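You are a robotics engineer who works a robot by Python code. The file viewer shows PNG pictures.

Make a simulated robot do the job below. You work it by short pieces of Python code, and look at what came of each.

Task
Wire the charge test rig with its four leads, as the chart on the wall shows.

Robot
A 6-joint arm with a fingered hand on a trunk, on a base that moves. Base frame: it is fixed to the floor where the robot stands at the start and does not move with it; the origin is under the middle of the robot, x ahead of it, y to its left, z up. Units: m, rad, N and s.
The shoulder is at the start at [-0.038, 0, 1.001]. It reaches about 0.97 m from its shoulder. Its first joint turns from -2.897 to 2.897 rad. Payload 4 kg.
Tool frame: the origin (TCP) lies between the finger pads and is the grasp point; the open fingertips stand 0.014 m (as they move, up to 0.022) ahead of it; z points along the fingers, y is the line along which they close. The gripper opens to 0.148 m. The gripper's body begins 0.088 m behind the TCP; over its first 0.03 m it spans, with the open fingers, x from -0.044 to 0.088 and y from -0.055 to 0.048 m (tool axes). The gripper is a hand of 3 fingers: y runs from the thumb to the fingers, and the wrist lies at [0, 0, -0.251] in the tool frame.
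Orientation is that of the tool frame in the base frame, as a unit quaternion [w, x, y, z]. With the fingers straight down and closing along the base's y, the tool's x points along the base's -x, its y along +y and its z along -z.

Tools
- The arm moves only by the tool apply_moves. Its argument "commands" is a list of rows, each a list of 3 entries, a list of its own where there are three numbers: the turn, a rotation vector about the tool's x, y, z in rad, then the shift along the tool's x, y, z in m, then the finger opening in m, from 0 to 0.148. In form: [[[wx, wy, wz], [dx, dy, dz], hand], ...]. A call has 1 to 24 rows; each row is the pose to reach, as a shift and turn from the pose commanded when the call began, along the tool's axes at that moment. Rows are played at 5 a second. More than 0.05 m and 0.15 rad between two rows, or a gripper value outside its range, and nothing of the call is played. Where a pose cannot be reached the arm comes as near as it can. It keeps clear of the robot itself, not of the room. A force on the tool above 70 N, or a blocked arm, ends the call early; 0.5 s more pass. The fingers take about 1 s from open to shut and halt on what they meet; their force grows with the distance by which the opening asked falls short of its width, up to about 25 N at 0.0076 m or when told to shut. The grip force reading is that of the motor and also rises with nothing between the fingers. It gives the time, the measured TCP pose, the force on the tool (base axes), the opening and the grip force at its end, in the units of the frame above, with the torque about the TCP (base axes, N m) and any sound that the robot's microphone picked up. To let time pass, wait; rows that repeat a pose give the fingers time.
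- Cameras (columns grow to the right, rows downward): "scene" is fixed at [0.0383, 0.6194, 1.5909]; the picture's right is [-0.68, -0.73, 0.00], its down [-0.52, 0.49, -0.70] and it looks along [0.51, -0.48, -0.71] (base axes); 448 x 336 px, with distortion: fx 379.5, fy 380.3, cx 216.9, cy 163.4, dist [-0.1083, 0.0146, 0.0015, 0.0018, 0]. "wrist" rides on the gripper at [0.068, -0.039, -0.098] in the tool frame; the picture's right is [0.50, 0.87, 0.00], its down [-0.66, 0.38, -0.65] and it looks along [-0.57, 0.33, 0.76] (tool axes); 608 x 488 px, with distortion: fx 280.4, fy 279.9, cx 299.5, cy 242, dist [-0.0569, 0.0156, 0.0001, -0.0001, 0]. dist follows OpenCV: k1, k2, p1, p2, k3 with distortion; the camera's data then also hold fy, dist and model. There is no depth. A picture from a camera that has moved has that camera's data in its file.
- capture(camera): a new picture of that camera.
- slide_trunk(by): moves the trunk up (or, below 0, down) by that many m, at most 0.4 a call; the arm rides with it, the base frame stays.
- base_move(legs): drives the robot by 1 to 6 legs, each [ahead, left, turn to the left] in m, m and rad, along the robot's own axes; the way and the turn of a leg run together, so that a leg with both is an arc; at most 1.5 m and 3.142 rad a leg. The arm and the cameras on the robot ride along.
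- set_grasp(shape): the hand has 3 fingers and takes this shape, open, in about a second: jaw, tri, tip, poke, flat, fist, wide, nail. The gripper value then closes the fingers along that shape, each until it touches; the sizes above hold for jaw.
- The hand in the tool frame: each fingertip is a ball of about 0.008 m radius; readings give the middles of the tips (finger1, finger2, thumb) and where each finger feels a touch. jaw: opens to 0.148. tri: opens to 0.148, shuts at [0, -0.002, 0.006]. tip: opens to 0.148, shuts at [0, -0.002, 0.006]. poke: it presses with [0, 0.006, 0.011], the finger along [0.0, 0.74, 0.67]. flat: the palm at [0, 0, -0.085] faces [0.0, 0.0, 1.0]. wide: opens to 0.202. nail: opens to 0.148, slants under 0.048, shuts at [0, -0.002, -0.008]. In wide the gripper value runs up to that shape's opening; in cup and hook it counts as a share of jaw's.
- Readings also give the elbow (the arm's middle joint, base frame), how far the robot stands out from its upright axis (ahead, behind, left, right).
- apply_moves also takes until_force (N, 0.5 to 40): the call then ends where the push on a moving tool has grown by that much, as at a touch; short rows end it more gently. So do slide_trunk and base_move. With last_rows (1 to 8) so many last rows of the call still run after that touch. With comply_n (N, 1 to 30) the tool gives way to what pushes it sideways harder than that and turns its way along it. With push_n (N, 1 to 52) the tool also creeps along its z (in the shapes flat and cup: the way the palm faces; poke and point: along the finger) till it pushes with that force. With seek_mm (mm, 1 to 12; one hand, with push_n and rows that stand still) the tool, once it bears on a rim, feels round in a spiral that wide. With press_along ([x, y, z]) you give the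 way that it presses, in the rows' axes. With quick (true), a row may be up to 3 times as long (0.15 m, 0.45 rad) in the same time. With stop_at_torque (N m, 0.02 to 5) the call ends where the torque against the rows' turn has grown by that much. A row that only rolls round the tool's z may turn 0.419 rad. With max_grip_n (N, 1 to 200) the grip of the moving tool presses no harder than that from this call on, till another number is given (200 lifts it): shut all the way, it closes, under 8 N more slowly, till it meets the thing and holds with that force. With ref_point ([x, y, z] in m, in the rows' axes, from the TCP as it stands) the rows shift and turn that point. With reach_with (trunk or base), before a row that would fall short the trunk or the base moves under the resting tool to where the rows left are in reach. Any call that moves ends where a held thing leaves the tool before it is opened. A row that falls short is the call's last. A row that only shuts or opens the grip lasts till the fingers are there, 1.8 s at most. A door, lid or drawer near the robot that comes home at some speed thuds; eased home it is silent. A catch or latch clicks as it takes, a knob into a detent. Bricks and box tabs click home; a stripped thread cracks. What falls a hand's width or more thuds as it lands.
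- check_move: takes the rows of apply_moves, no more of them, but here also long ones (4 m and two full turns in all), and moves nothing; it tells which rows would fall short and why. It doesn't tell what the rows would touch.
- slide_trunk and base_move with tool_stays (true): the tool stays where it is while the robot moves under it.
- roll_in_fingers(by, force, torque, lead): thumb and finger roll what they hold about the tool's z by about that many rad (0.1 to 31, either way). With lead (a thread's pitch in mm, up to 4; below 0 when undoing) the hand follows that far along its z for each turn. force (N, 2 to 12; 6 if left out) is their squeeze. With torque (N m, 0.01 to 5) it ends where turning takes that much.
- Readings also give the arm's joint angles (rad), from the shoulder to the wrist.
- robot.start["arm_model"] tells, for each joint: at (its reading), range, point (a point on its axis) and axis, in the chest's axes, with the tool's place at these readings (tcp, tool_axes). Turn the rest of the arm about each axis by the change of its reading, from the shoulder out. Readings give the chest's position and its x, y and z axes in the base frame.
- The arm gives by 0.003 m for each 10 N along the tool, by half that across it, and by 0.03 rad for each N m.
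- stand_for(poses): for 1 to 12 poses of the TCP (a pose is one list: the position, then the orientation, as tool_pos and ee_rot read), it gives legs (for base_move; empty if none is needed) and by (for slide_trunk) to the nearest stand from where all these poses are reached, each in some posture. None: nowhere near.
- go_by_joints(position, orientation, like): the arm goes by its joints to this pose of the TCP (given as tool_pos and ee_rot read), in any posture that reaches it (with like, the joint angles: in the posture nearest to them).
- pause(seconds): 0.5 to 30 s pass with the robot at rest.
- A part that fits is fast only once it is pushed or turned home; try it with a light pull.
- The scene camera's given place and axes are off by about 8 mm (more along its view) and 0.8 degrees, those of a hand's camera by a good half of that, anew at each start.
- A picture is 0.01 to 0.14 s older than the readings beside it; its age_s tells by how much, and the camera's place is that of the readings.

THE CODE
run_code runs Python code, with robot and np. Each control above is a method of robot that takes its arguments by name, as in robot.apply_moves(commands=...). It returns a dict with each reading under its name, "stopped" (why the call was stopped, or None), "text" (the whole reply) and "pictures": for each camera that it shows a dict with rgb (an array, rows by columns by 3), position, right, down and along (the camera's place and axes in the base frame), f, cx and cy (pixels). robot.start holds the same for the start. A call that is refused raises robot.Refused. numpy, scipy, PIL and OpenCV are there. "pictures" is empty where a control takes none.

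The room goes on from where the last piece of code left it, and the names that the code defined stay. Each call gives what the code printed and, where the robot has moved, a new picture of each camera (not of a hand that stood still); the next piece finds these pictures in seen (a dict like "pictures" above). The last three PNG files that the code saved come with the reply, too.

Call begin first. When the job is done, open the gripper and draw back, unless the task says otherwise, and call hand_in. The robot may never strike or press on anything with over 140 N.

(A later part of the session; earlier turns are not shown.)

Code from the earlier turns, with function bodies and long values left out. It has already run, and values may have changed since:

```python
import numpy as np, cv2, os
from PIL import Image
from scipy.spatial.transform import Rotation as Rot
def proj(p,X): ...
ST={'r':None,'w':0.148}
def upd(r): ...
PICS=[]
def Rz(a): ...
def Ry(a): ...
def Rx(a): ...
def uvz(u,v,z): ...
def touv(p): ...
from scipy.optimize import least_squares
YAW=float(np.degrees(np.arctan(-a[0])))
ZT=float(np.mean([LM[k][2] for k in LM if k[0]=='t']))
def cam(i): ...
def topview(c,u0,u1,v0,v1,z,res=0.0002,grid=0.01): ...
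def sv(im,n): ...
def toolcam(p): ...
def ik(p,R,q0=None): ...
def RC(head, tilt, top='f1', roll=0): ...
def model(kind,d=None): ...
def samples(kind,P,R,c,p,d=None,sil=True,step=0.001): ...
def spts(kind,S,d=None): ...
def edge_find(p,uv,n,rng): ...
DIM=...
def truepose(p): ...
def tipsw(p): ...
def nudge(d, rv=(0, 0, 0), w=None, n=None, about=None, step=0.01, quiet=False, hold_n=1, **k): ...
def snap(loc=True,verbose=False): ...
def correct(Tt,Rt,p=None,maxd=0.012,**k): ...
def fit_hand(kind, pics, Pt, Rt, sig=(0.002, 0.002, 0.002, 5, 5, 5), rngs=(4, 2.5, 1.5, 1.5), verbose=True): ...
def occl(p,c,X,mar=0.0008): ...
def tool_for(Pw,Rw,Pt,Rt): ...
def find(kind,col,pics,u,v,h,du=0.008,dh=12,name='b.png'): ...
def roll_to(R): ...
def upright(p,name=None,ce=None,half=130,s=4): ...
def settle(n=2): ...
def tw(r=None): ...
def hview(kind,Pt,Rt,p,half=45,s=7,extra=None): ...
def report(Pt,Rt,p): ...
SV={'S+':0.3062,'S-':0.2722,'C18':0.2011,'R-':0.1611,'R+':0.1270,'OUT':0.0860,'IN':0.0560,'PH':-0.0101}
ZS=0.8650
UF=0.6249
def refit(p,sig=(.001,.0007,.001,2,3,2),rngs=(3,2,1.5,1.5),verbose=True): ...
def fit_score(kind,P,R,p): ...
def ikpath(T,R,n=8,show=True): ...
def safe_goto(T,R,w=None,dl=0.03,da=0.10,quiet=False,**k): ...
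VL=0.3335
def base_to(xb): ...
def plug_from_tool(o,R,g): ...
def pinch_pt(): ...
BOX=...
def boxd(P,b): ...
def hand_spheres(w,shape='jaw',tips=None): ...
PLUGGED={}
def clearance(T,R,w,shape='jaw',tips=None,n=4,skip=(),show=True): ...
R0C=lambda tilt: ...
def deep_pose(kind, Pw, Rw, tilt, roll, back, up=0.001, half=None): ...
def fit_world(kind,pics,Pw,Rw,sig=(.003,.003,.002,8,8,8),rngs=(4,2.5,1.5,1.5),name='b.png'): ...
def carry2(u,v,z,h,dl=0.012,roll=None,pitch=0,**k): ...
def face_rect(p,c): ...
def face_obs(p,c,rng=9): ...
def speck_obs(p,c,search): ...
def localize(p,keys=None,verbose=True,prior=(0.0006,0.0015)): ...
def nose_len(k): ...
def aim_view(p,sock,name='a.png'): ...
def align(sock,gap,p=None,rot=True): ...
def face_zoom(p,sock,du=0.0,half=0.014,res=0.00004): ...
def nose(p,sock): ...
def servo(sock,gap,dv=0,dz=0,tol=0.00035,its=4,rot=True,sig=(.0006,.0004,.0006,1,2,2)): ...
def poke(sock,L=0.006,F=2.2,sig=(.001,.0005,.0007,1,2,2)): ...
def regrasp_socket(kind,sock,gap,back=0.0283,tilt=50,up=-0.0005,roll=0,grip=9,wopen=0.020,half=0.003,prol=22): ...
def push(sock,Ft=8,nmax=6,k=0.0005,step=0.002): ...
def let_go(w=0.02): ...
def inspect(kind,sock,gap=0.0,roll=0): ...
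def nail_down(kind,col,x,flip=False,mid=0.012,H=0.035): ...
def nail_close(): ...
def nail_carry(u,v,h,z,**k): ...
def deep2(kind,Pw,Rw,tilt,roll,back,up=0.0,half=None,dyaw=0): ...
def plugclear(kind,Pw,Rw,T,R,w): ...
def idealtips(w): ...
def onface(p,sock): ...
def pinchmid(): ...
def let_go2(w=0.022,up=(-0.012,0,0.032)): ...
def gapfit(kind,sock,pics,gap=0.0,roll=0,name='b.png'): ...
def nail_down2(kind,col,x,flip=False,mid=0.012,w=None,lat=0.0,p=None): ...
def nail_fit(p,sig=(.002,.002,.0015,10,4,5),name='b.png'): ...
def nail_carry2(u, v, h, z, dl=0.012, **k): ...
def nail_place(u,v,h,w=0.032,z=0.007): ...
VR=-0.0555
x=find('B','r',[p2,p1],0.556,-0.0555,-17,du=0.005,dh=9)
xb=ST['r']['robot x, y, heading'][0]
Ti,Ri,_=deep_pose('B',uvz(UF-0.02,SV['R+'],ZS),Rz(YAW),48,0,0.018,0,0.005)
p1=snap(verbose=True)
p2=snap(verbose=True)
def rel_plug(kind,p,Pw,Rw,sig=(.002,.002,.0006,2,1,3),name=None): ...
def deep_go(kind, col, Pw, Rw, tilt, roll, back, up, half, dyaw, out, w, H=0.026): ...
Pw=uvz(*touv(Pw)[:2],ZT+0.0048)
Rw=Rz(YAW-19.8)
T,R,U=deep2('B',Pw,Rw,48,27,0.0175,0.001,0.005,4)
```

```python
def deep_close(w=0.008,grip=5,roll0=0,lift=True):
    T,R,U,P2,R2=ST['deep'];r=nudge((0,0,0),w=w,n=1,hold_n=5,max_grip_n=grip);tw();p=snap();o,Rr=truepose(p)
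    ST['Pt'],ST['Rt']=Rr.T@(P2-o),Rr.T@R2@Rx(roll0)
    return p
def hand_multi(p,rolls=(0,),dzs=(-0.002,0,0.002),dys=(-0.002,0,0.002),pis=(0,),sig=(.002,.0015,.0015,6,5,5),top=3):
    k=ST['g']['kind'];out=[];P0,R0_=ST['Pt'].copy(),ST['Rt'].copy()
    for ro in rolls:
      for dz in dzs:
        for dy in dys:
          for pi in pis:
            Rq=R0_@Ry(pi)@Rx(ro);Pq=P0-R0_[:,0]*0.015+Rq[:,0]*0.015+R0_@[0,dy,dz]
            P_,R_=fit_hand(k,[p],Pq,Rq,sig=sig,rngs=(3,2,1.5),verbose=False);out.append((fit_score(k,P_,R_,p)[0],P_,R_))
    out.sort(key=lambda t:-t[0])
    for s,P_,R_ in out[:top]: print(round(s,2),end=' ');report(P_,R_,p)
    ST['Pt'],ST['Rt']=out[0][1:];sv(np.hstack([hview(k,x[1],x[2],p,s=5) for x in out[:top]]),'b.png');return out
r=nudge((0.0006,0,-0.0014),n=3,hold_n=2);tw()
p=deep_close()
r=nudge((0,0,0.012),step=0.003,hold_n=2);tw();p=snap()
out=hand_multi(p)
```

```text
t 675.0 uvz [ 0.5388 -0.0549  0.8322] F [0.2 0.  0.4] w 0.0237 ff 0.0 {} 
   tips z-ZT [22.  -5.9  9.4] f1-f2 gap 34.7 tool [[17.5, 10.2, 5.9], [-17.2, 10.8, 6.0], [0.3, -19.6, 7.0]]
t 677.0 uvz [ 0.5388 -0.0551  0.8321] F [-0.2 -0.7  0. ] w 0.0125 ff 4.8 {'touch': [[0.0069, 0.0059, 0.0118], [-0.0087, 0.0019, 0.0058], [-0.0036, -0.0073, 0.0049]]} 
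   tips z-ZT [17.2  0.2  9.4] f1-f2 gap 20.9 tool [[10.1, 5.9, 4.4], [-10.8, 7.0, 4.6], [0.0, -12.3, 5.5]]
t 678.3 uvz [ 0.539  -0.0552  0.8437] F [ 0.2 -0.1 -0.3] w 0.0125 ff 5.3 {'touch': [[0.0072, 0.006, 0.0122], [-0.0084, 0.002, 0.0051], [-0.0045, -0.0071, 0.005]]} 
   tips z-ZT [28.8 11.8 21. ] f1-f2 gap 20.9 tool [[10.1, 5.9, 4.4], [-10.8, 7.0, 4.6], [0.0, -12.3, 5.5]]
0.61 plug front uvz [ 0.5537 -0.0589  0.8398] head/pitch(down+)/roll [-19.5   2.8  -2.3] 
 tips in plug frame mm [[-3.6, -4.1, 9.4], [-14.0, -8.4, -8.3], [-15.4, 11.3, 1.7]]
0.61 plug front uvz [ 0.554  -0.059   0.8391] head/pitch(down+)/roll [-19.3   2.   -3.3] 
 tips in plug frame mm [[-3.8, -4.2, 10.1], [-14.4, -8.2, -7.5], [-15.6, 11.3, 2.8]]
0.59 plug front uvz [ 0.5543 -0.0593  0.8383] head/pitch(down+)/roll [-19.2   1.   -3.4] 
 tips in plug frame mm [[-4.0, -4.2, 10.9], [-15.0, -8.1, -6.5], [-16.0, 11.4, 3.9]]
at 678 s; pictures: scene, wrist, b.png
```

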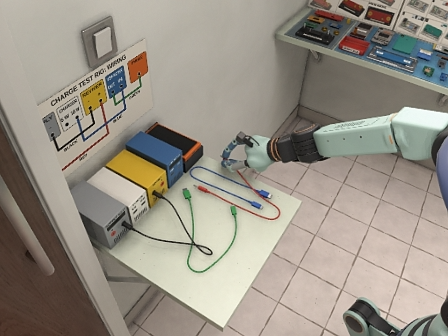

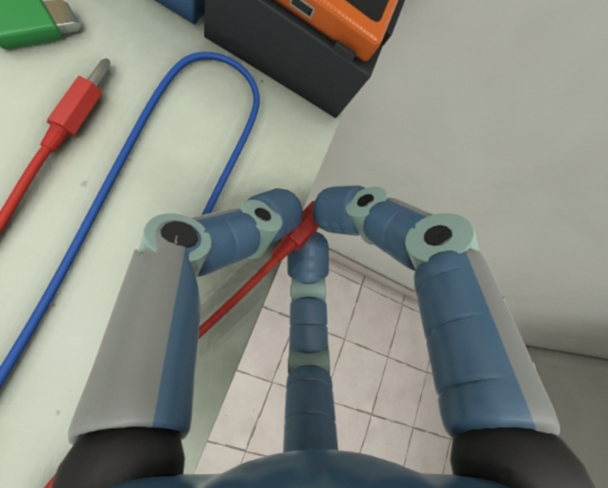

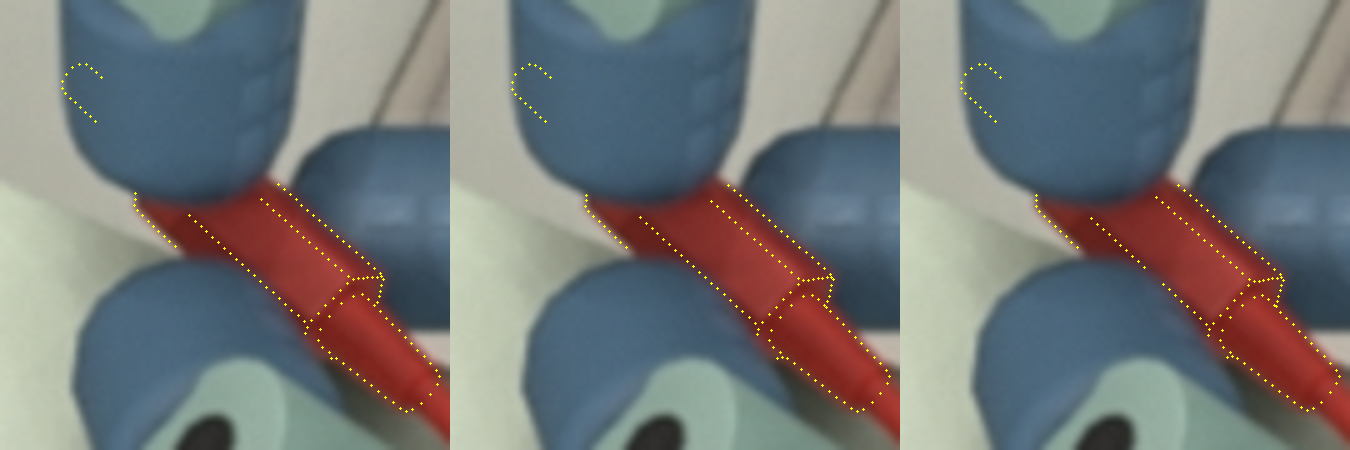

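```python
ST['Pt'],ST['Rt']=out[1][1:]
ST['croll']=-27
T,R=tool_for(uvz(0.555,0.02,0.872),Rz(YAW-10)@Rx(-14)@Ry(6),ST['Pt'],ST['Rt']);ikpath(T,R,4)
safe_goto(T,R,dl=0.012,da=0.05);p=snap(verbose=True);refit(p);a0=hview('B',ST['Pt'],ST['Rt'],p,s=6)
r=nudge((0,0,0),w=0.0045,n=1,hold_n=4,max_grip_n=7);tw();p=snap();refit(p,sig=(.001,.0007,.001,3,6,3))
sv(np.hstack([a0,hview('B',ST['Pt'],ST['Rt'],p,s=6)]),'b.png')
```

```text
[-0.05  0.16  0.    1.83  1.41  0.23 -0.01] 0.0
[-0.1   0.14  0.    1.8   1.05  0.22  0.31] 0.0
[-0.15  0.13  0.    1.77  0.68  0.23  0.65] 0.0
[-0.2   0.13  0.    1.73  0.37  0.27  0.92] 0.0
t 680.8 uvz [0.5407 0.0218 0.8791] F [ 0.1 -0.2  0.9] w 0.0124 ff 5.0 {'touch': [[0.0071, 0.0059, 0.0119], [-0.0078, 0.0018, 0.0052], [-0.0042, -0.0063, 0.0058]]} 
loc face 8 specks 1 median px 0.19 dx [ 0.3  0.7 -0.2  0.5 -1.1 -0.5]
fit n 71 rms 0.26 x [-0.0003  0.0001  0.0002 -0.2666  0.8094  0.4298] sd [0.0003 0.0001 0.0007 1.8216 0.9733 0.2122]
plug front uvz [0.5564 0.0203 0.8729] head/pitch(down+)/roll [-11.3   6.7 -14.1] 
 tips in plug frame mm [[-3.8, -3.4, 9.9], [-14.1, -8.3, -7.7], [-15.3, 11.2, 2.7]]
t 681.9 uvz [0.5409 0.0218 0.8786] F [-0.2 -0.  -0.1] w 0.0124 ff 6.9 {'touch': [[0.0071, 0.0051, 0.0123], [-0.0076, 0.0019, 0.0049], [-0.0035, -0.0065, 0.0046]]} 
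   tips z-ZT [63.1 48.2 53.7] f1-f2 gap 20.4 tool [[9.7, 4.6, 3.9], [-10.7, 5.6, 4.6], [0.0, -12.3, 5.5]]
fit n 66 rms 0.25 x [-0.0005  0.0005 -0.0001 -0.6524 -0.2004 -0.9966] sd [0.0003 0.0001 0.0007 2.6856 1.0567 0.2171]
plug front uvz [0.5562 0.0205 0.8724] head/pitch(down+)/roll [-12.2   6.3 -14.8] 
 tips in plug frame mm [[-4.2, -3.9, 10.1], [-14.0, -7.3, -7.5], [-15.0, 10.8, 2.9]]
at 682 s; pictures: scene, wrist, b.png
```

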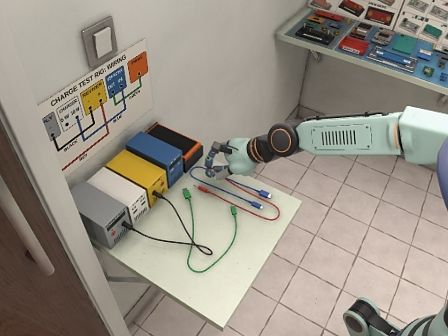

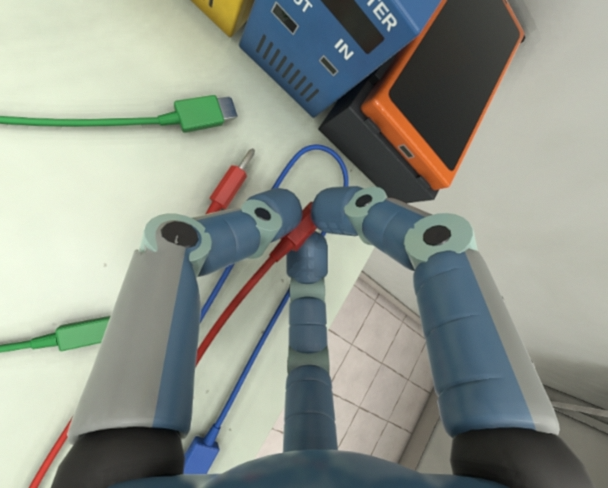

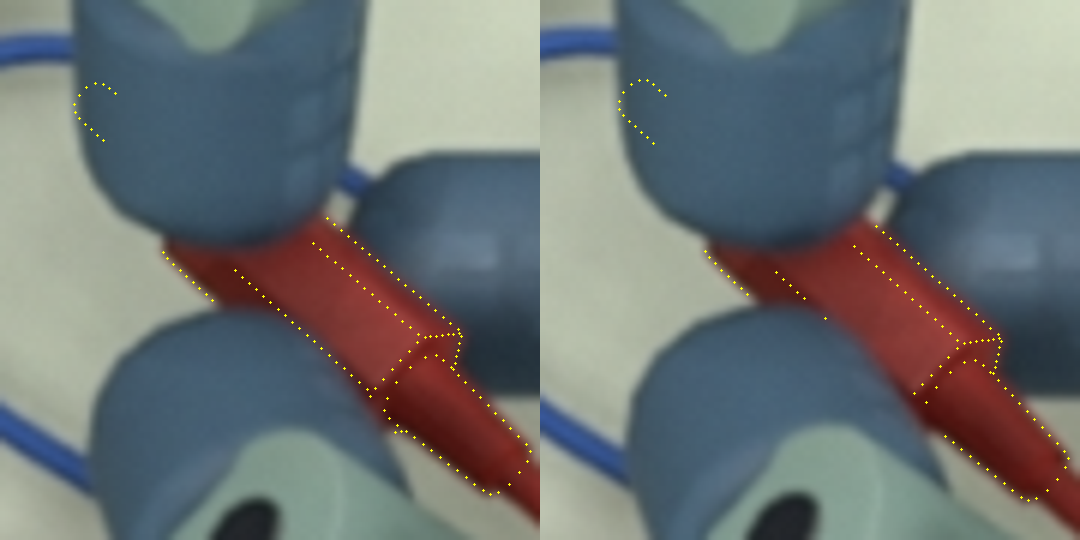

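```python
def rawcrop(p,cx=303,cy=222,half=42,s=10,g=0.8):
    im=np.array(Image.fromarray(p['rgb']).crop((cx-half,cy-half,cx+half,cy+half)).resize((2*half*s,2*half*s),Image.BICUBIC));return np.rot90((255*(im/255.)**g).astype(np.uint8))
a=rawcrop(p);r_=a[:,:,0].astype(float);r_=np.clip((r_-70)/(190-70),0,1)*255
sv(np.hstack([a,np.dstack([r_]*3).astype(np.uint8)]),'a.png')
```

```text
at 682 s; pictures: a.png
```

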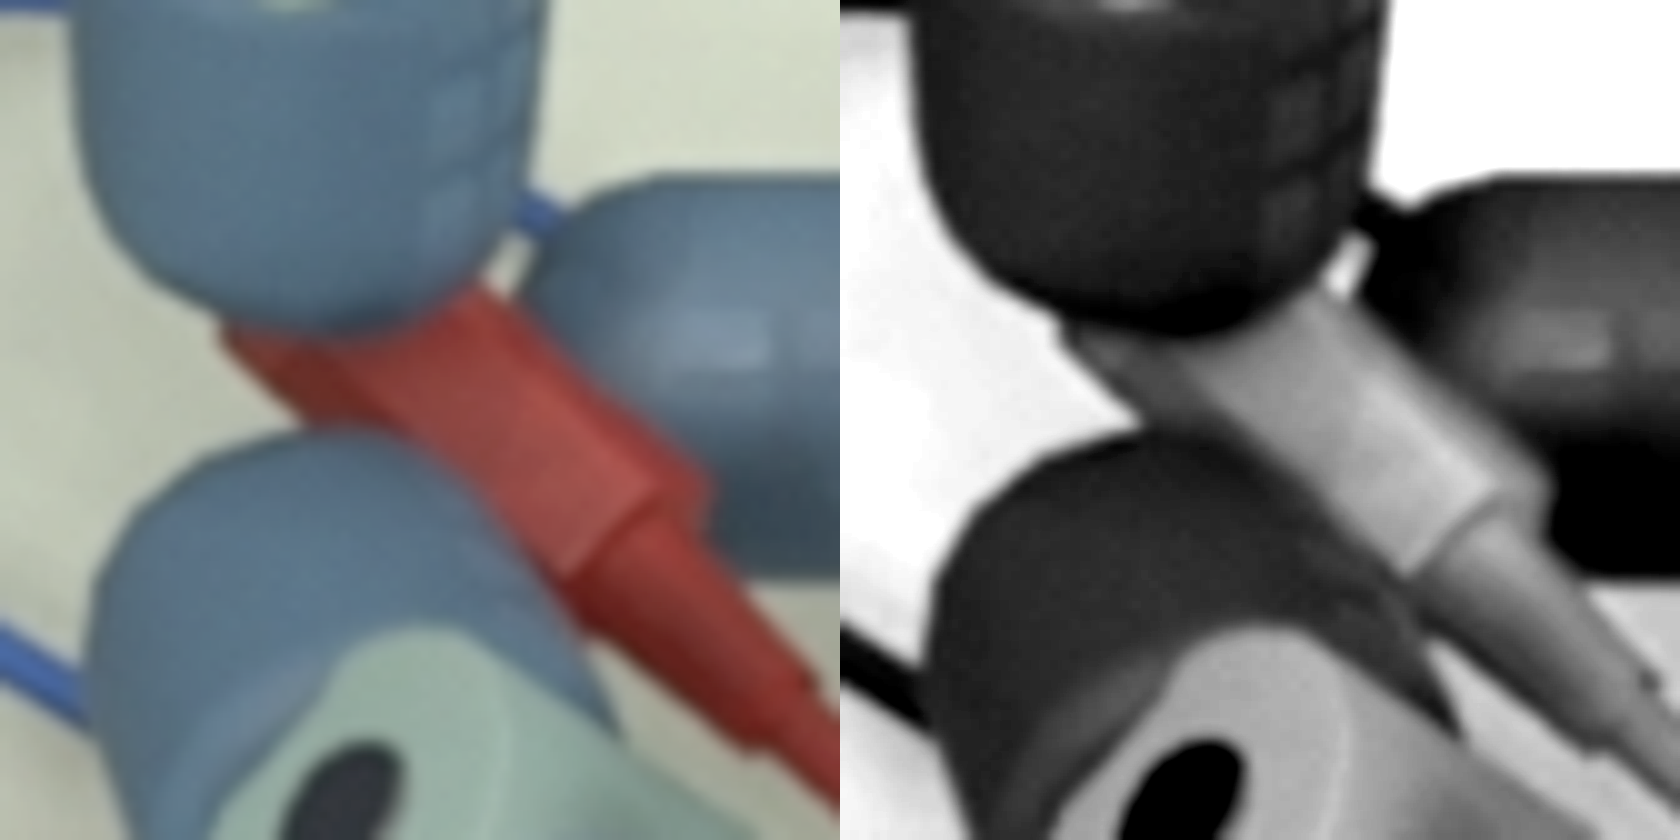

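```python
OPT=dict(shell=False)
def body_d(kind,L):
    m=model(kind)[0];return (L@m['N'].T-m['D']).max(1)
def fit_hand2(kind,p,Pt,Rt,sig=(.002,.002,.002,5,5,5),rngs=(3,2,1.5,1.2),contact=True,verbose=False,tips=None):
    sig=np.array(sig,float);c=toolcam(p);tips=np.array(p['tips'] if tips is None else tips)
    def pf(x):
        R=Rt@Rot.from_rotvec(np.radians(x[3:])).as_matrix();b=np.array([0.015,0,0]);return Pt-Rt@b+Rt@x[:3]+R@b,R
    x=np.zeros(6)
    for rng in rngs:
        P,R=pf(x);S=samples(kind,P,R,c,p,None,sil=False,step=0.0008);S=[s for s in S if s[0]!=1 or OPT['shell']]
        X,T=spts(kind,S);keep=~occl(p,c,P+X@R.T,mar=0.0014);X,T=X[keep],T[keep]
        uv=proj(c,P+X@R.T);t=proj(c,P+(X+1e-4*T)@R.T)-uv;t/=np.linalg.norm(t,axis=1)[:,None];n=np.c_[-t[:,1],t[:,0]]
        off,g=edge_find(p,uv,n,rng);tg=uv+n*off[:,None];w=np.clip(g/5,0,1)*(g>1.5)
        def f(z):
            P,R=pf(z*sig);e=((proj(c,P+X@R.T)-tg)*n).sum(1)/0.5;res=[z,0.7*w*np.sign(e)*np.sqrt(np.log1p(e*e))]
            if contact:
                d=body_d(kind,(tips-P)@R);res.append([(d[1]-d[2])/0.0009,min(0,d[0]-0.0055)/0.001])
            return np.concatenate(res)
        s=least_squares(f,x/sig,max_nfev=15);x=s.x*sig
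    P,R=pf(x);sd=np.sqrt(np.diag(np.linalg.inv(s.jac.T@s.jac)))*sig
    sc=float(np.mean(np.exp(-(((proj(c,P+X@R.T)-tg)*n).sum(1))**2/0.3)*w))
    if verbose: print('fit2 n',len(X),'score',round(sc,2),'x',np.round(x[:3]*1000,1),np.round(x[3:],1),'sd',np.round(sd[:3]*1000,2),np.round(sd[3:],1),'tip d',np.round(body_d(kind,(tips-P)@R)*1000,1))
    return P,R,sc
def refit(p,sig=(.001,.0007,.001,2,3,2),rngs=(3,2,1.5,1.2),verbose=True,contact=True):
    k=ST['g']['kind'];ST['Pt'],ST['Rt'],_=fit_hand2(k,p,ST['Pt'],ST['Rt'],sig,rngs,contact and ST['g']['top']=='f1',verbose)
    if verbose: report(ST['Pt'],ST['Rt'],p)
    return hview(k,ST['Pt'],ST['Rt'],p)
for q in PICS[-3:]:
    P_,R_,s=fit_hand2('B',q,ST['Pt'],ST['Rt'],verbose=True);print('  nose in tool',np.round((P_+R_[:,0]*0.016)*1000,1))
refit(p,sig=(.002,.002,.002,6,5,5))
T,R=tool_for(uvz(UF-0.016-0.008,SV['R+'],ZS),Rz(YAW)@Rx(-27),ST['Pt'],ST['Rt']);ikpath(T,R,4);clearance(T,R,0.012);clearance(T+uvz(0.016,0,0),R,0.012)
print('tool z',touv(R[:,2]))
sv(np.ascontiguousarray(hview('B',ST['Pt'],ST['Rt'],p,s=8)),'b.png')
```

```text
fit2 n 100 score 0.58 x [ 0.5 -0.6  0.3] [4.  1.2 0.5] sd [0.27 0.06 0.53] [1.7 1.4 0.3] tip d [5.3 6.3 6.2]
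  nose in tool [12.4 10.9 26.4]
fit2 n 96 score 0.58 x [ 0.5 -0.5  0. ] [0.7 0.2 1. ] sd [0.27 0.07 0.55] [1.7 1.6 0.3] tip d [5.  6.1 6.5]
  nose in tool [12.6 10.5 26.3]
fit2 n 88 score 0.58 x [-0.1 -0.   0.2] [ 3.1 -0.   0. ] sd [0.27 0.07 0.54] [1.8 1.6 0.3] tip d [5.1 5.5 5.8]
  nose in tool [12.5 10.3 25.7]
fit2 n 88 score 0.58 x [-0.1 -0.   0.2] [ 3.2 -0.   0. ] sd [0.27 0.07 0.54] [1.9 1.6 0.3] tip d [5.1 5.5 5.8]
plug front uvz [0.5561 0.0205 0.8726] head/pitch(down+)/roll [-12.2   6.3 -11.6] 
 tips in plug frame mm [[-4.1, -3.3, 10.1], [-13.9, -7.7, -7.3], [-14.9, 10.9, 2.1]]
[-0.26  0.16  0.    1.7   0.16  0.24  1.08] 0.0
[-0.32  0.19  0.    1.67 -0.1   0.23  1.27] 0.0
[-0.38  0.23  0.    1.63 -0.35  0.23  1.45] 0.0
[-0.43  0.27  0.    1.59 -0.56  0.24  1.58] 0.0
clear [('tailR-', 'thdist', 10.7), ('plugR-', 'thnail', 13.7), ('plugR-', 'thdist', 14.3), ('tailR-', 'thnail', 14.6)]
clear [('reviver', 'f1nail', 0.1), ('reviver', 'f1dist', 0.1), ('tailR-', 'thmid', 4.5), ('tailR-', 'thdist', 5.1)]
tool z [ 0.7468  0.0745 -0.6608]
at 682 s; pictures: b.png
```

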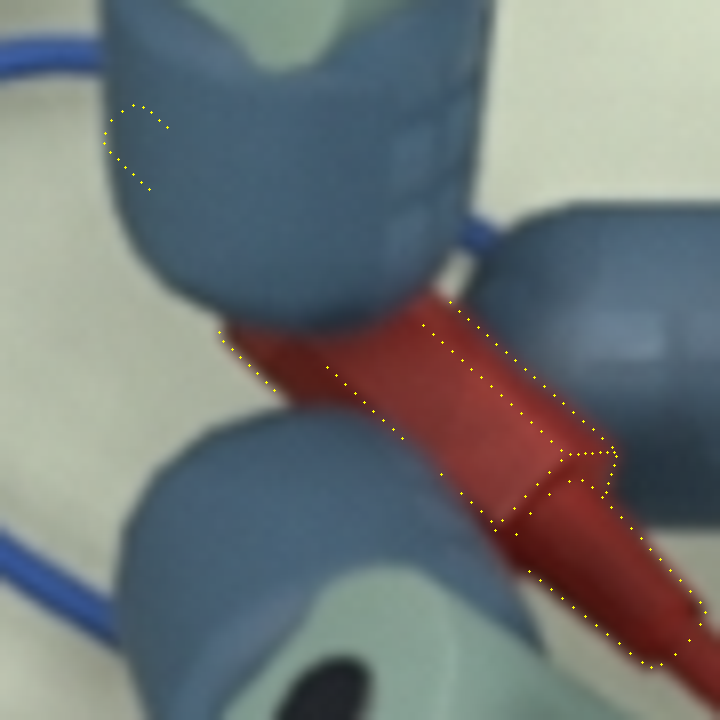

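```python
ST['croll']=-34
carry2(UF-0.016-0.008,SV['R+'],ZS+0.001,0);settle(3)
p=snap(verbose=True);refit(p);aim_view(p,'R+','c.png')
p=servo('R+',0.0025,0.0,0.0003)
p,e=poke('R+',0.006);print(onface(p,'R+'));aim_view(p,'R+')
```

```text
t 684.4 uvz [0.5857 0.1288 0.8743] F [-0.3  0.2  0. ] w 0.0118 ff 6.8 {'touch': [[0.0062, 0.0045, 0.0123], [-0.0084, 0.0021, 0.0054], [-0.0027, -0.007, 0.004]]} 
loc face 21 specks 4 median px 0.19 dx [ 0.6 -0.5 -1.2 -0.5 -0.2 -0.4]
fit2 n 85 score 0.6 x [-0.3  0.1 -0. ] [-0.8  1.4  0.8] sd [0.25 0.09 0.49] [1.5 1.6 0.4] tip d [4.8 5.5 5.8]
plug front uvz [0.6012 0.1272 0.8679] head/pitch(down+)/roll [  0.    1.2 -34.9] 
 tips in plug frame mm [[-3.7, -2.8, 9.8], [-13.5, -7.7, -7.3], [-14.5, 10.8, 2.3]]
nose gap/dv/dz mm [-7.71  0.24  2.6 ]
servo its 2 nose mm [-1.4  -0.27  0.2 ] angles [ -0.2   0.1 -35.3]
poke stopped True F [-0.7  0.3  0.8] ff 7.3 nose mm [ 2.21 -0.68 -0.85] angles [  0.3   0.5 -35.5]
(array([0.    , 0.0012, 0.0014]), np.float64(0.9743625582945739), array([ 0.5971, -0.5134, -0.6164]))
nose gap/dv/dz mm [ 2.21 -0.68 -0.85]
at 691 s; pictures: scene, wrist, c.png, a.png
```

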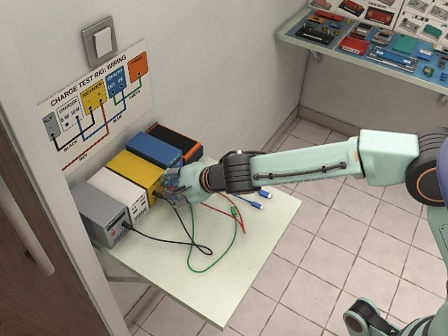

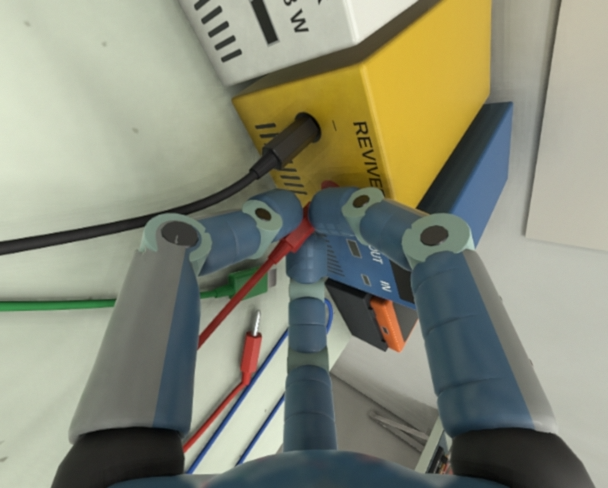

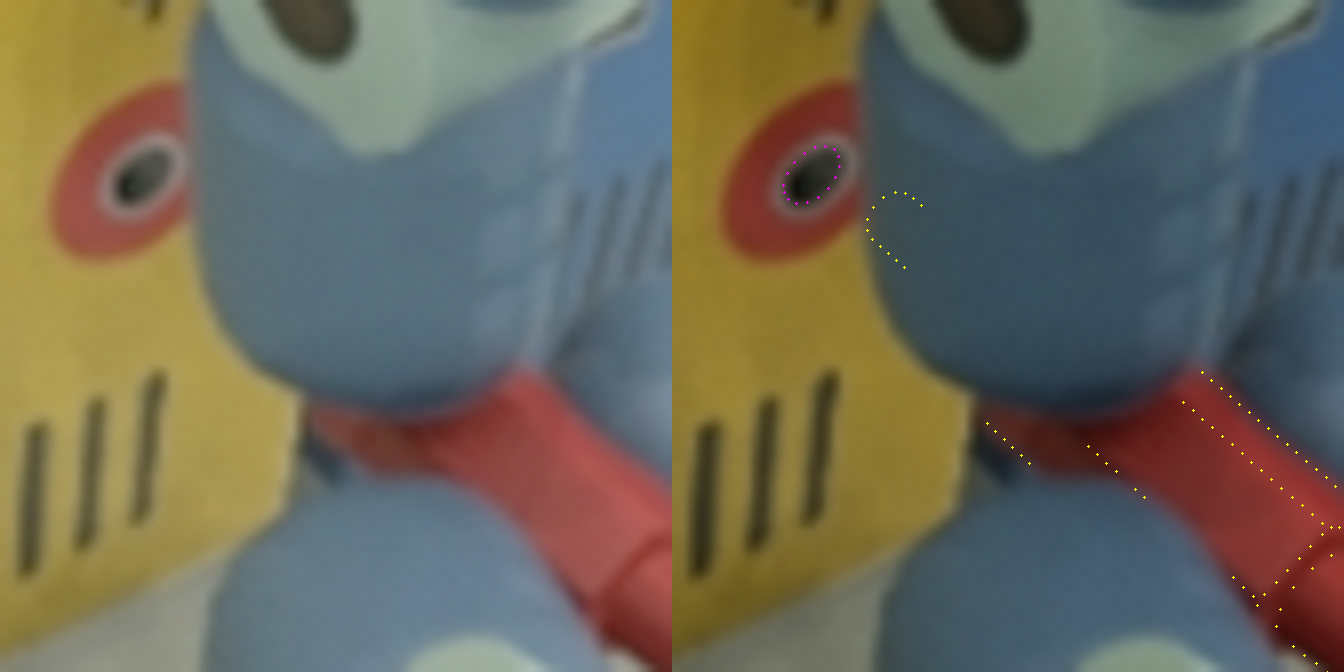

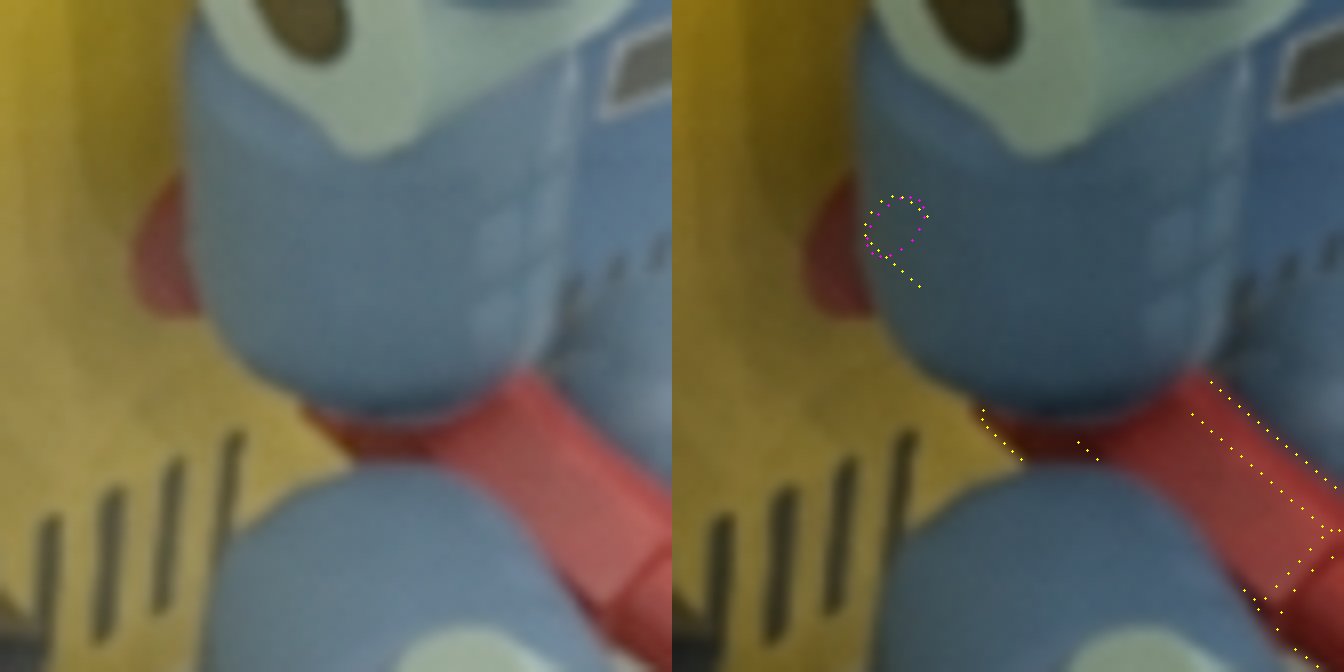

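```python
p=push('R+',4.5,4);refit(p);aim_view(p,'R+')
```

```text
d [1.9 0.1 0.4] F [-2.2  1.  -0.4] ff 6.9 w 0.0121 hand [0.5987 0.1267 0.8711] pinch from face mm 26.9 gap 21.2 []
d [ 1.2  0.5 -0.2] F [-3.4  0.6  0.5] ff 6.7 w 0.0123 hand [0.5999 0.1274 0.8708] pinch from face mm 25.8 gap 21.2 []
d [0.6 0.3 0.2] F [-4.8  0.1  1.3] ff 6.5 w 0.0109 hand [0.6011 0.1279 0.8704] pinch from face mm 24.6 gap 21.2 []
d [-0.1  0.1  0.7] F [-1.9 -0.  -0.4] ff 6.7 w 0.0107 hand [0.6008 0.1277 0.8708] pinch from face mm 24.9 gap 21.2 []
fit2 n 80 score 0.54 x [ 0.3 -0.3 -0.6] [ 1.4 -1.6  0.6] sd [0.25 0.08 0.49] [1.6 1.5 0.4] tip d [4.6 5.8 5.8]
plug front uvz [0.6142 0.1269 0.8651] head/pitch(down+)/roll [  1.7  -0.4 -34.1] 
 tips in plug frame mm [[-2.8, -4.3, 9.6], [-13.9, -8.0, -7.4], [-14.5, 9.9, 3.9]]
nose gap/dv/dz mm [5.26 0.39 0.24]
at 696 s; pictures: scene, wrist, a.png
```

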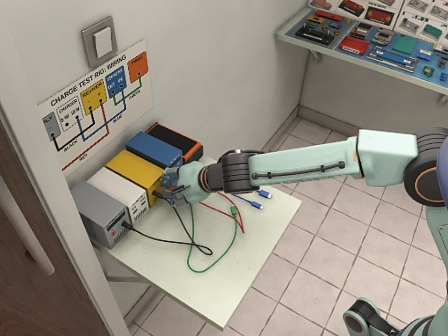

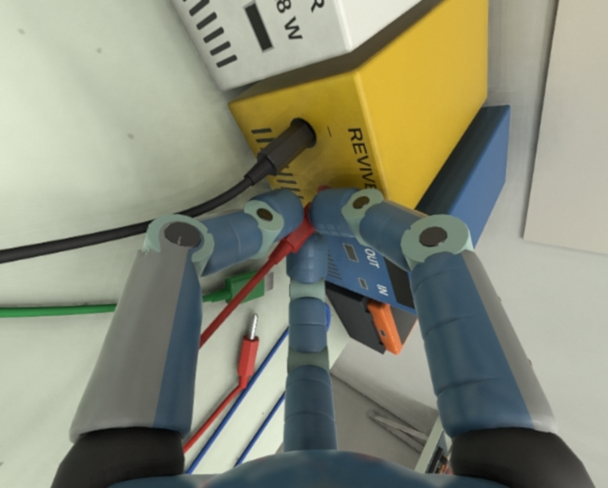

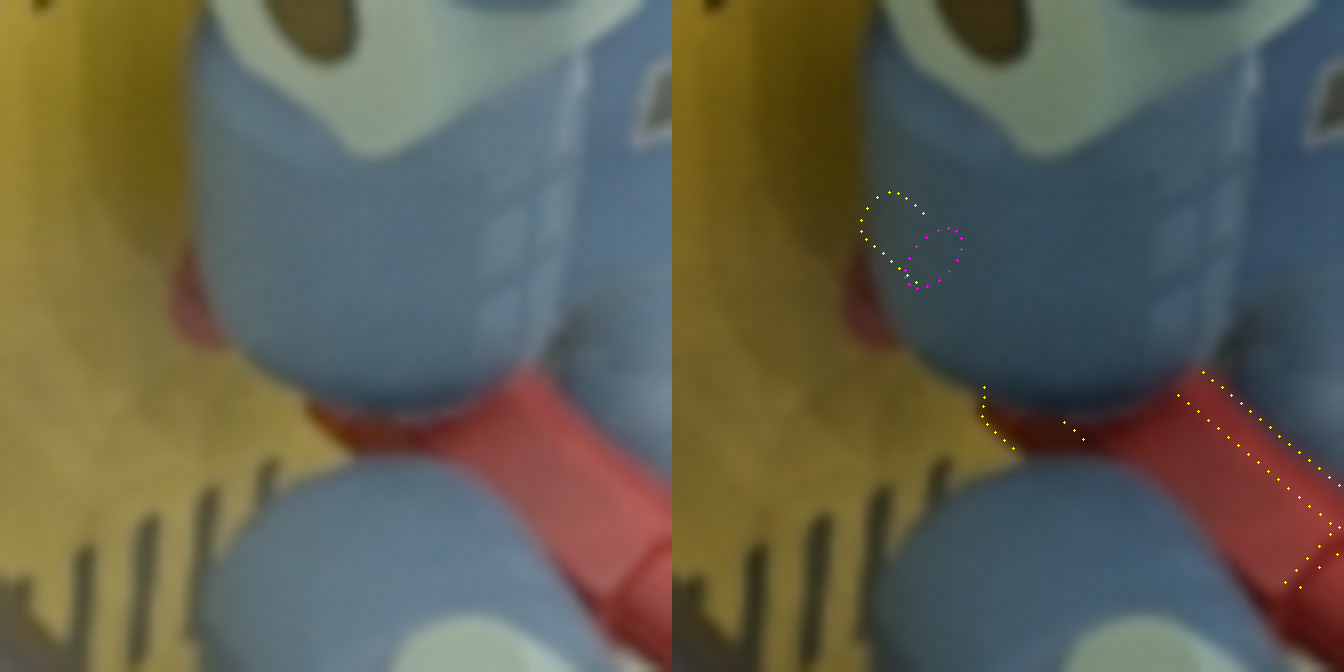

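```python
p=push('R+',6.5,4);refit(p);e=nose(p,'R+')[0];print(e)
if e[0]>0.007:
    let_go2()
    def inspect2(kind,sock,gap=0.0,roll=0):
        v=SV[sock]
        safe_goto(uvz(0.565,v+0.004,0.905),RC(0,42,'f1'),0.07,quiet=True);settle(3);p1=snap()
        safe_goto(uvz(0.575,v-0.011,0.912),RC(-20,30,'f1'),0.07,quiet=True);settle(3);p2=snap()
        g=gapfit(kind,sock,[p1,p2],gap,roll)
        sv(np.hstack([upright(q,ce=uvz(UF-0.01,v,ZS),half=70,s=5) for q in(p1,p2)]),'a.png');return g
    g=inspect2('B','R+',0.016-e[0],-34)
```

```text
d [ 2.  -0.  -0.2] F [-2.6  0.5  0. ] ff 7.0 w 0.0106 hand [0.6023 0.1279 0.871 ] pinch from face mm 23.3 gap 21.2 []
d [1.9 0.3 0. ] F [-4.2  1.1  0.5] ff 7.1 w 0.0111 hand [0.6033 0.1274 0.8708] pinch from face mm 22.4 gap 21.2 []
d [1.2 0.6 0.3] F [-5.3  0.2  0.3] ff 7.2 w 0.0112 hand [0.6042 0.1281 0.8713] pinch from face mm 21.5 gap 21.2 []
d [0.6 0.1 0.2] F [-5.9 -0.1  1.1] ff 6.4 w 0.0111 hand [0.6053 0.1288 0.8713] pinch from face mm 20.3 gap 21.2 []
fit2 n 79 score 0.51 x [-0.5  0.  -0.3] [ 3.3 -0.7 -1.1] sd [0.23 0.09 0.48] [1.7 1.6 0.4] tip d [5.3 5.8 5.9]
plug front uvz [0.6182 0.1276 0.8657] head/pitch(down+)/roll [  1.1  -1.6 -30.8] 
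 tips in plug frame mm [[-2.8, -3.3, 10.3], [-13.3, -8.4, -6.6], [-14.1, 10.2, 3.6]]
[0.0093 0.0009 0.0011]
t 703.8 uvz [0.6019 0.129  0.8711] F [-1.  -0.2  0.6] w 0.0224 ff 0.1 {'touch': [[0.0298, 0.0179, -0.0007], None, None]} 
fit n 269 rms 0.22 x [ 0.0006 -0.0001  0.0001  7.1314 -0.0536 -0.1024] sd [0.0001 0.     0.0001 2.4971 0.1939 0.115 ]
front [0.6188 0.127  0.8651] head/pitch/roll [ -0.1  -0.1 -26.9]
gap mm 6.08
at 709 s; pictures: scene, wrist, b.png, a.png
```

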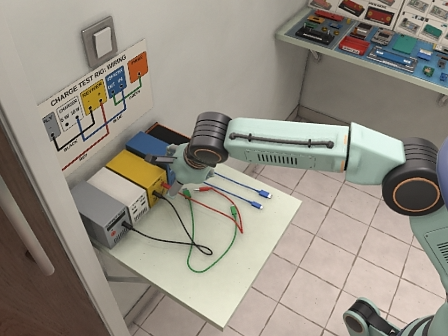

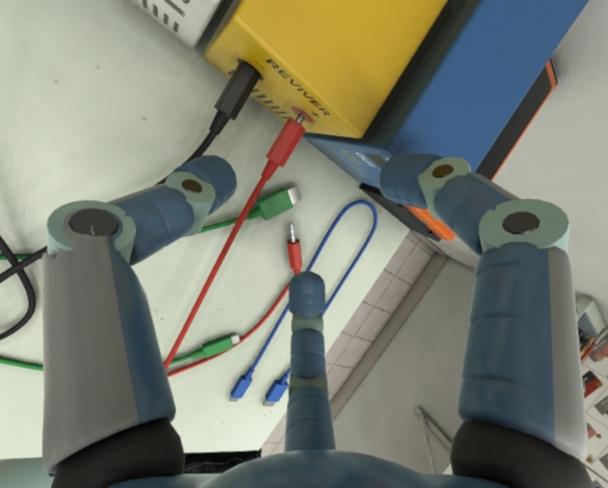

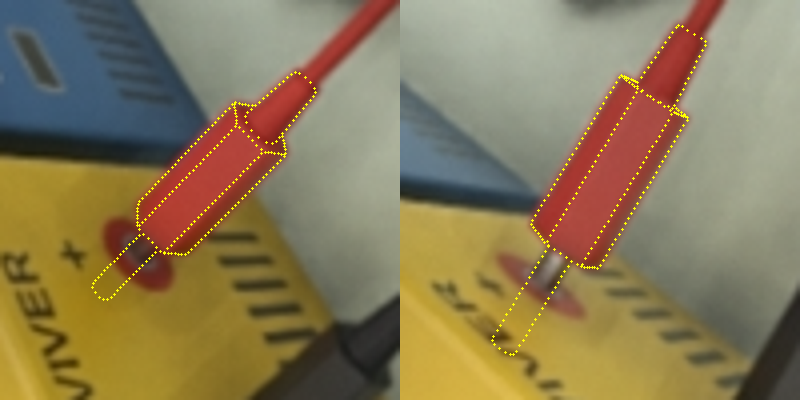

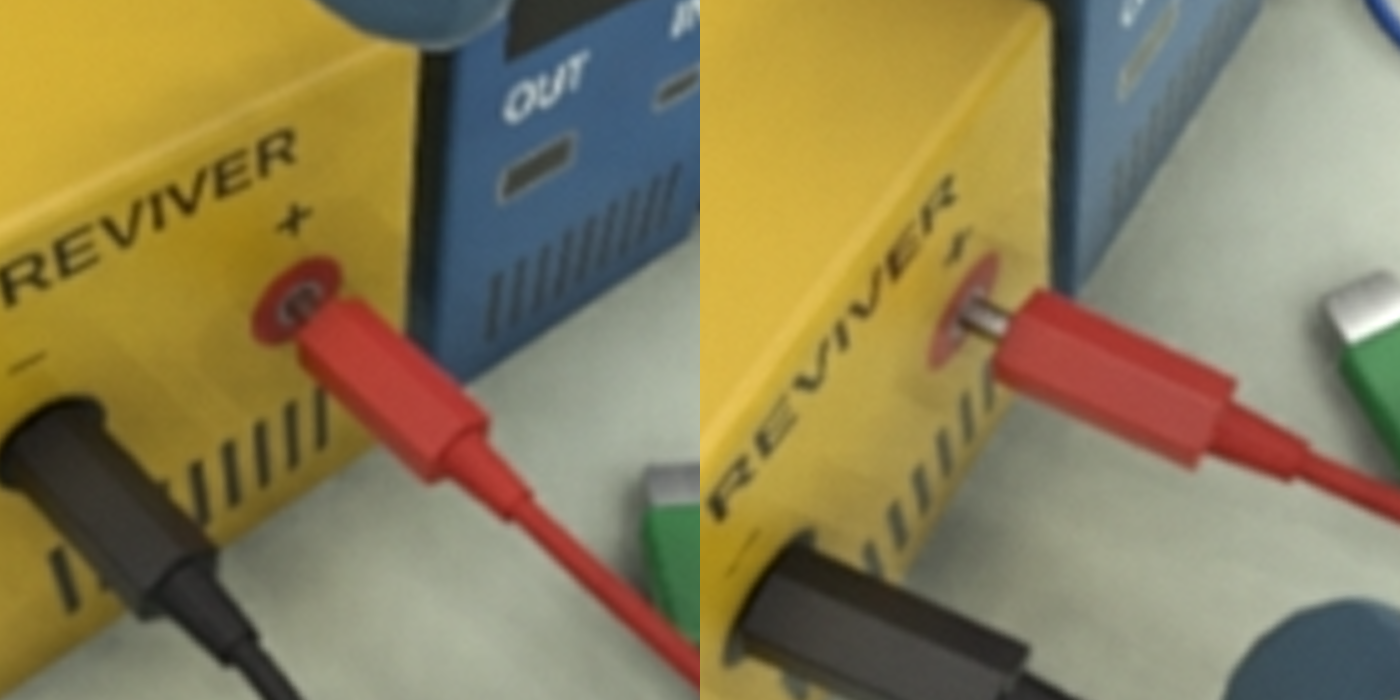

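```python
def push_home(sock,Ft=14,nmax=9,k=0.0005,step=0.002):
    heard=False;n_after=0
    for i in range(nmax):
        F=touv(ST['r'].get('mean force',ST['r']['wrist_force']))
        d=np.array([np.clip((Ft+F[0])*0.0005,-step,step),np.clip(F[1]*k,-.0012,.0012),np.clip(F[2]*k,-.0012,.0012)])
        r=nudge(d,n=3,hold_n=3,quiet=True);F=touv(r.get('mean force',r['wrist_force']));p=snap();o,R=truepose(p);t=tipsw(p)
        snd=[l for l in r['text'].split('\n') if 'hear' in l]
        print('d',np.round(d*1000,1),'F',np.round(F,1),'ff',r['finger_force'],'hand',np.round(touv(o),4),'pinch from face mm',round((UF-(t[1,0]+t[2,0])/2)*1000,1),'gap',round(np.linalg.norm(t[1]-t[2])*1000,1),snd)
        if heard: n_after+=1
        heard|=bool(snd)
        if r['stopped'] or n_after>=1 and F[0]<-(Ft-3.5): break
    return p,heard
p=regrasp_socket('B','R+',g,tilt=48)
p,heard=push_home('R+')
if heard:
    let_go();g=inspect2('B','R+',0.0004,-27);PLUGGED['R+']='B'
    def overview(name='c.png',u=0.47,v=0.14):
        safe_goto(uvz(u,v,1.0),RC(-10,15,'f1'),0.148,dl=0.03,quiet=True);settle(4);pa=snap(verbose=True)
        sv(topview(cam(pa),0.28,0.66,-0.08,0.36,ZT+0.002,res=0.0005),name);return pa
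    pa=overview()
```

```text
clear [('tailR-', 'thdist', 6.0), ('plugR-', 'thdist', 10.1), ('plugR-', 'thnail', 10.3), ('reviver', 'f1dist', 10.5)]
clear [('tailR-', 'thdist', 8.0), ('tailR-', 'thmid', 8.0), ('reviver', 'f1dist', 9.1), ('reviver', 'f1nail', 9.5)]
corr mm [  0.6   0.5 -10.9] deg [-0.1  0.2  0.3]
corr mm [  1.6  -0.2 -11.8] deg [ 0.1 -0.2 -0.2]
corr mm [ 1.6 -0.3 -0.2] deg [-0.   0.   0.1]
t 715.6 uvz [0.5882 0.1273 0.8715] F [ 0.1 -0.2 -0.2] w 0.0215 ff 0.1 {} 
t 717.8 uvz [0.5858 0.1277 0.8723] F [-1.1  0.1  1.2] w 0.0029 ff 4.9 {'touch': [[0.0089, 0.0048, 0.0143], [-0.0014, 0.0037, 0.0101], [0.0036, -0.0046, 0.0098]]} 
   tips z-ZT [57.2 46.8 45.9] f1-f2 gap 15.9 tool [[10.4, 5.2, 5.5], [-5.5, 4.1, 5.1], [-0.3, -7.8, 4.8]]
plug front uvz [0.6188 0.127  0.865 ] head/pitch(down+)/roll [ 0.  0. 22.] 
 tips in plug frame mm [[-19.2, 5.2, 11.2], [-29.0, -5.2, 4.2], [-30.2, 6.5, -1.5]]
d [2.  0.1 0.6] F [-5.9  0.2  1.6] ff 4.6 hand [0.5885 0.1271 0.8731] pinch from face mm 35.6 gap 13.0 []
d [2.  0.1 0.8] F [-9.7  0.5  1. ] ff 5.0 hand [0.5902 0.1269 0.8744] pinch from face mm 34.0 gap 13.0 []
d [2.  0.3 0.5] F [-8.4 -0.5  0.6] ff 5.0 hand [0.5931 0.1276 0.8746] pinch from face mm 31.0 gap 13.0 ['heard: snap']
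d [ 2.  -0.2  0.3] F [-8.  -0.1  1.4] ff 4.8 hand [0.5938 0.1274 0.8744] pinch from face mm 30.4 gap 13.0 []
d [ 2.  -0.   0.7] F [-12.7   0.6   1.2] ff 5.1 hand [0.5947 0.1271 0.8745] pinch from face mm 29.5 gap 12.8 []
t 726.5 uvz [0.5926 0.128  0.8748] F [ 0.  -0.   0.1] w 0.0207 ff 0.1 {} 
fit n 268 rms 0.31 x [ 0.      0.      0.0001  1.8592 -0.0094 -0.1414] sd [0.0001 0.     0.0001 3.7331 0.1978 0.1306]
front [0.6245 0.1271 0.8651] head/pitch/roll [ -0.1  -0.1 -25.1]
gap mm 0.35
loc face 13 specks 6 median px 0.19 dx [ 0.1  0.3 -0.6 -0.6  0.8  0.4]
at 734 s; pictures: scene, wrist, b.png, a.png, c.png
```

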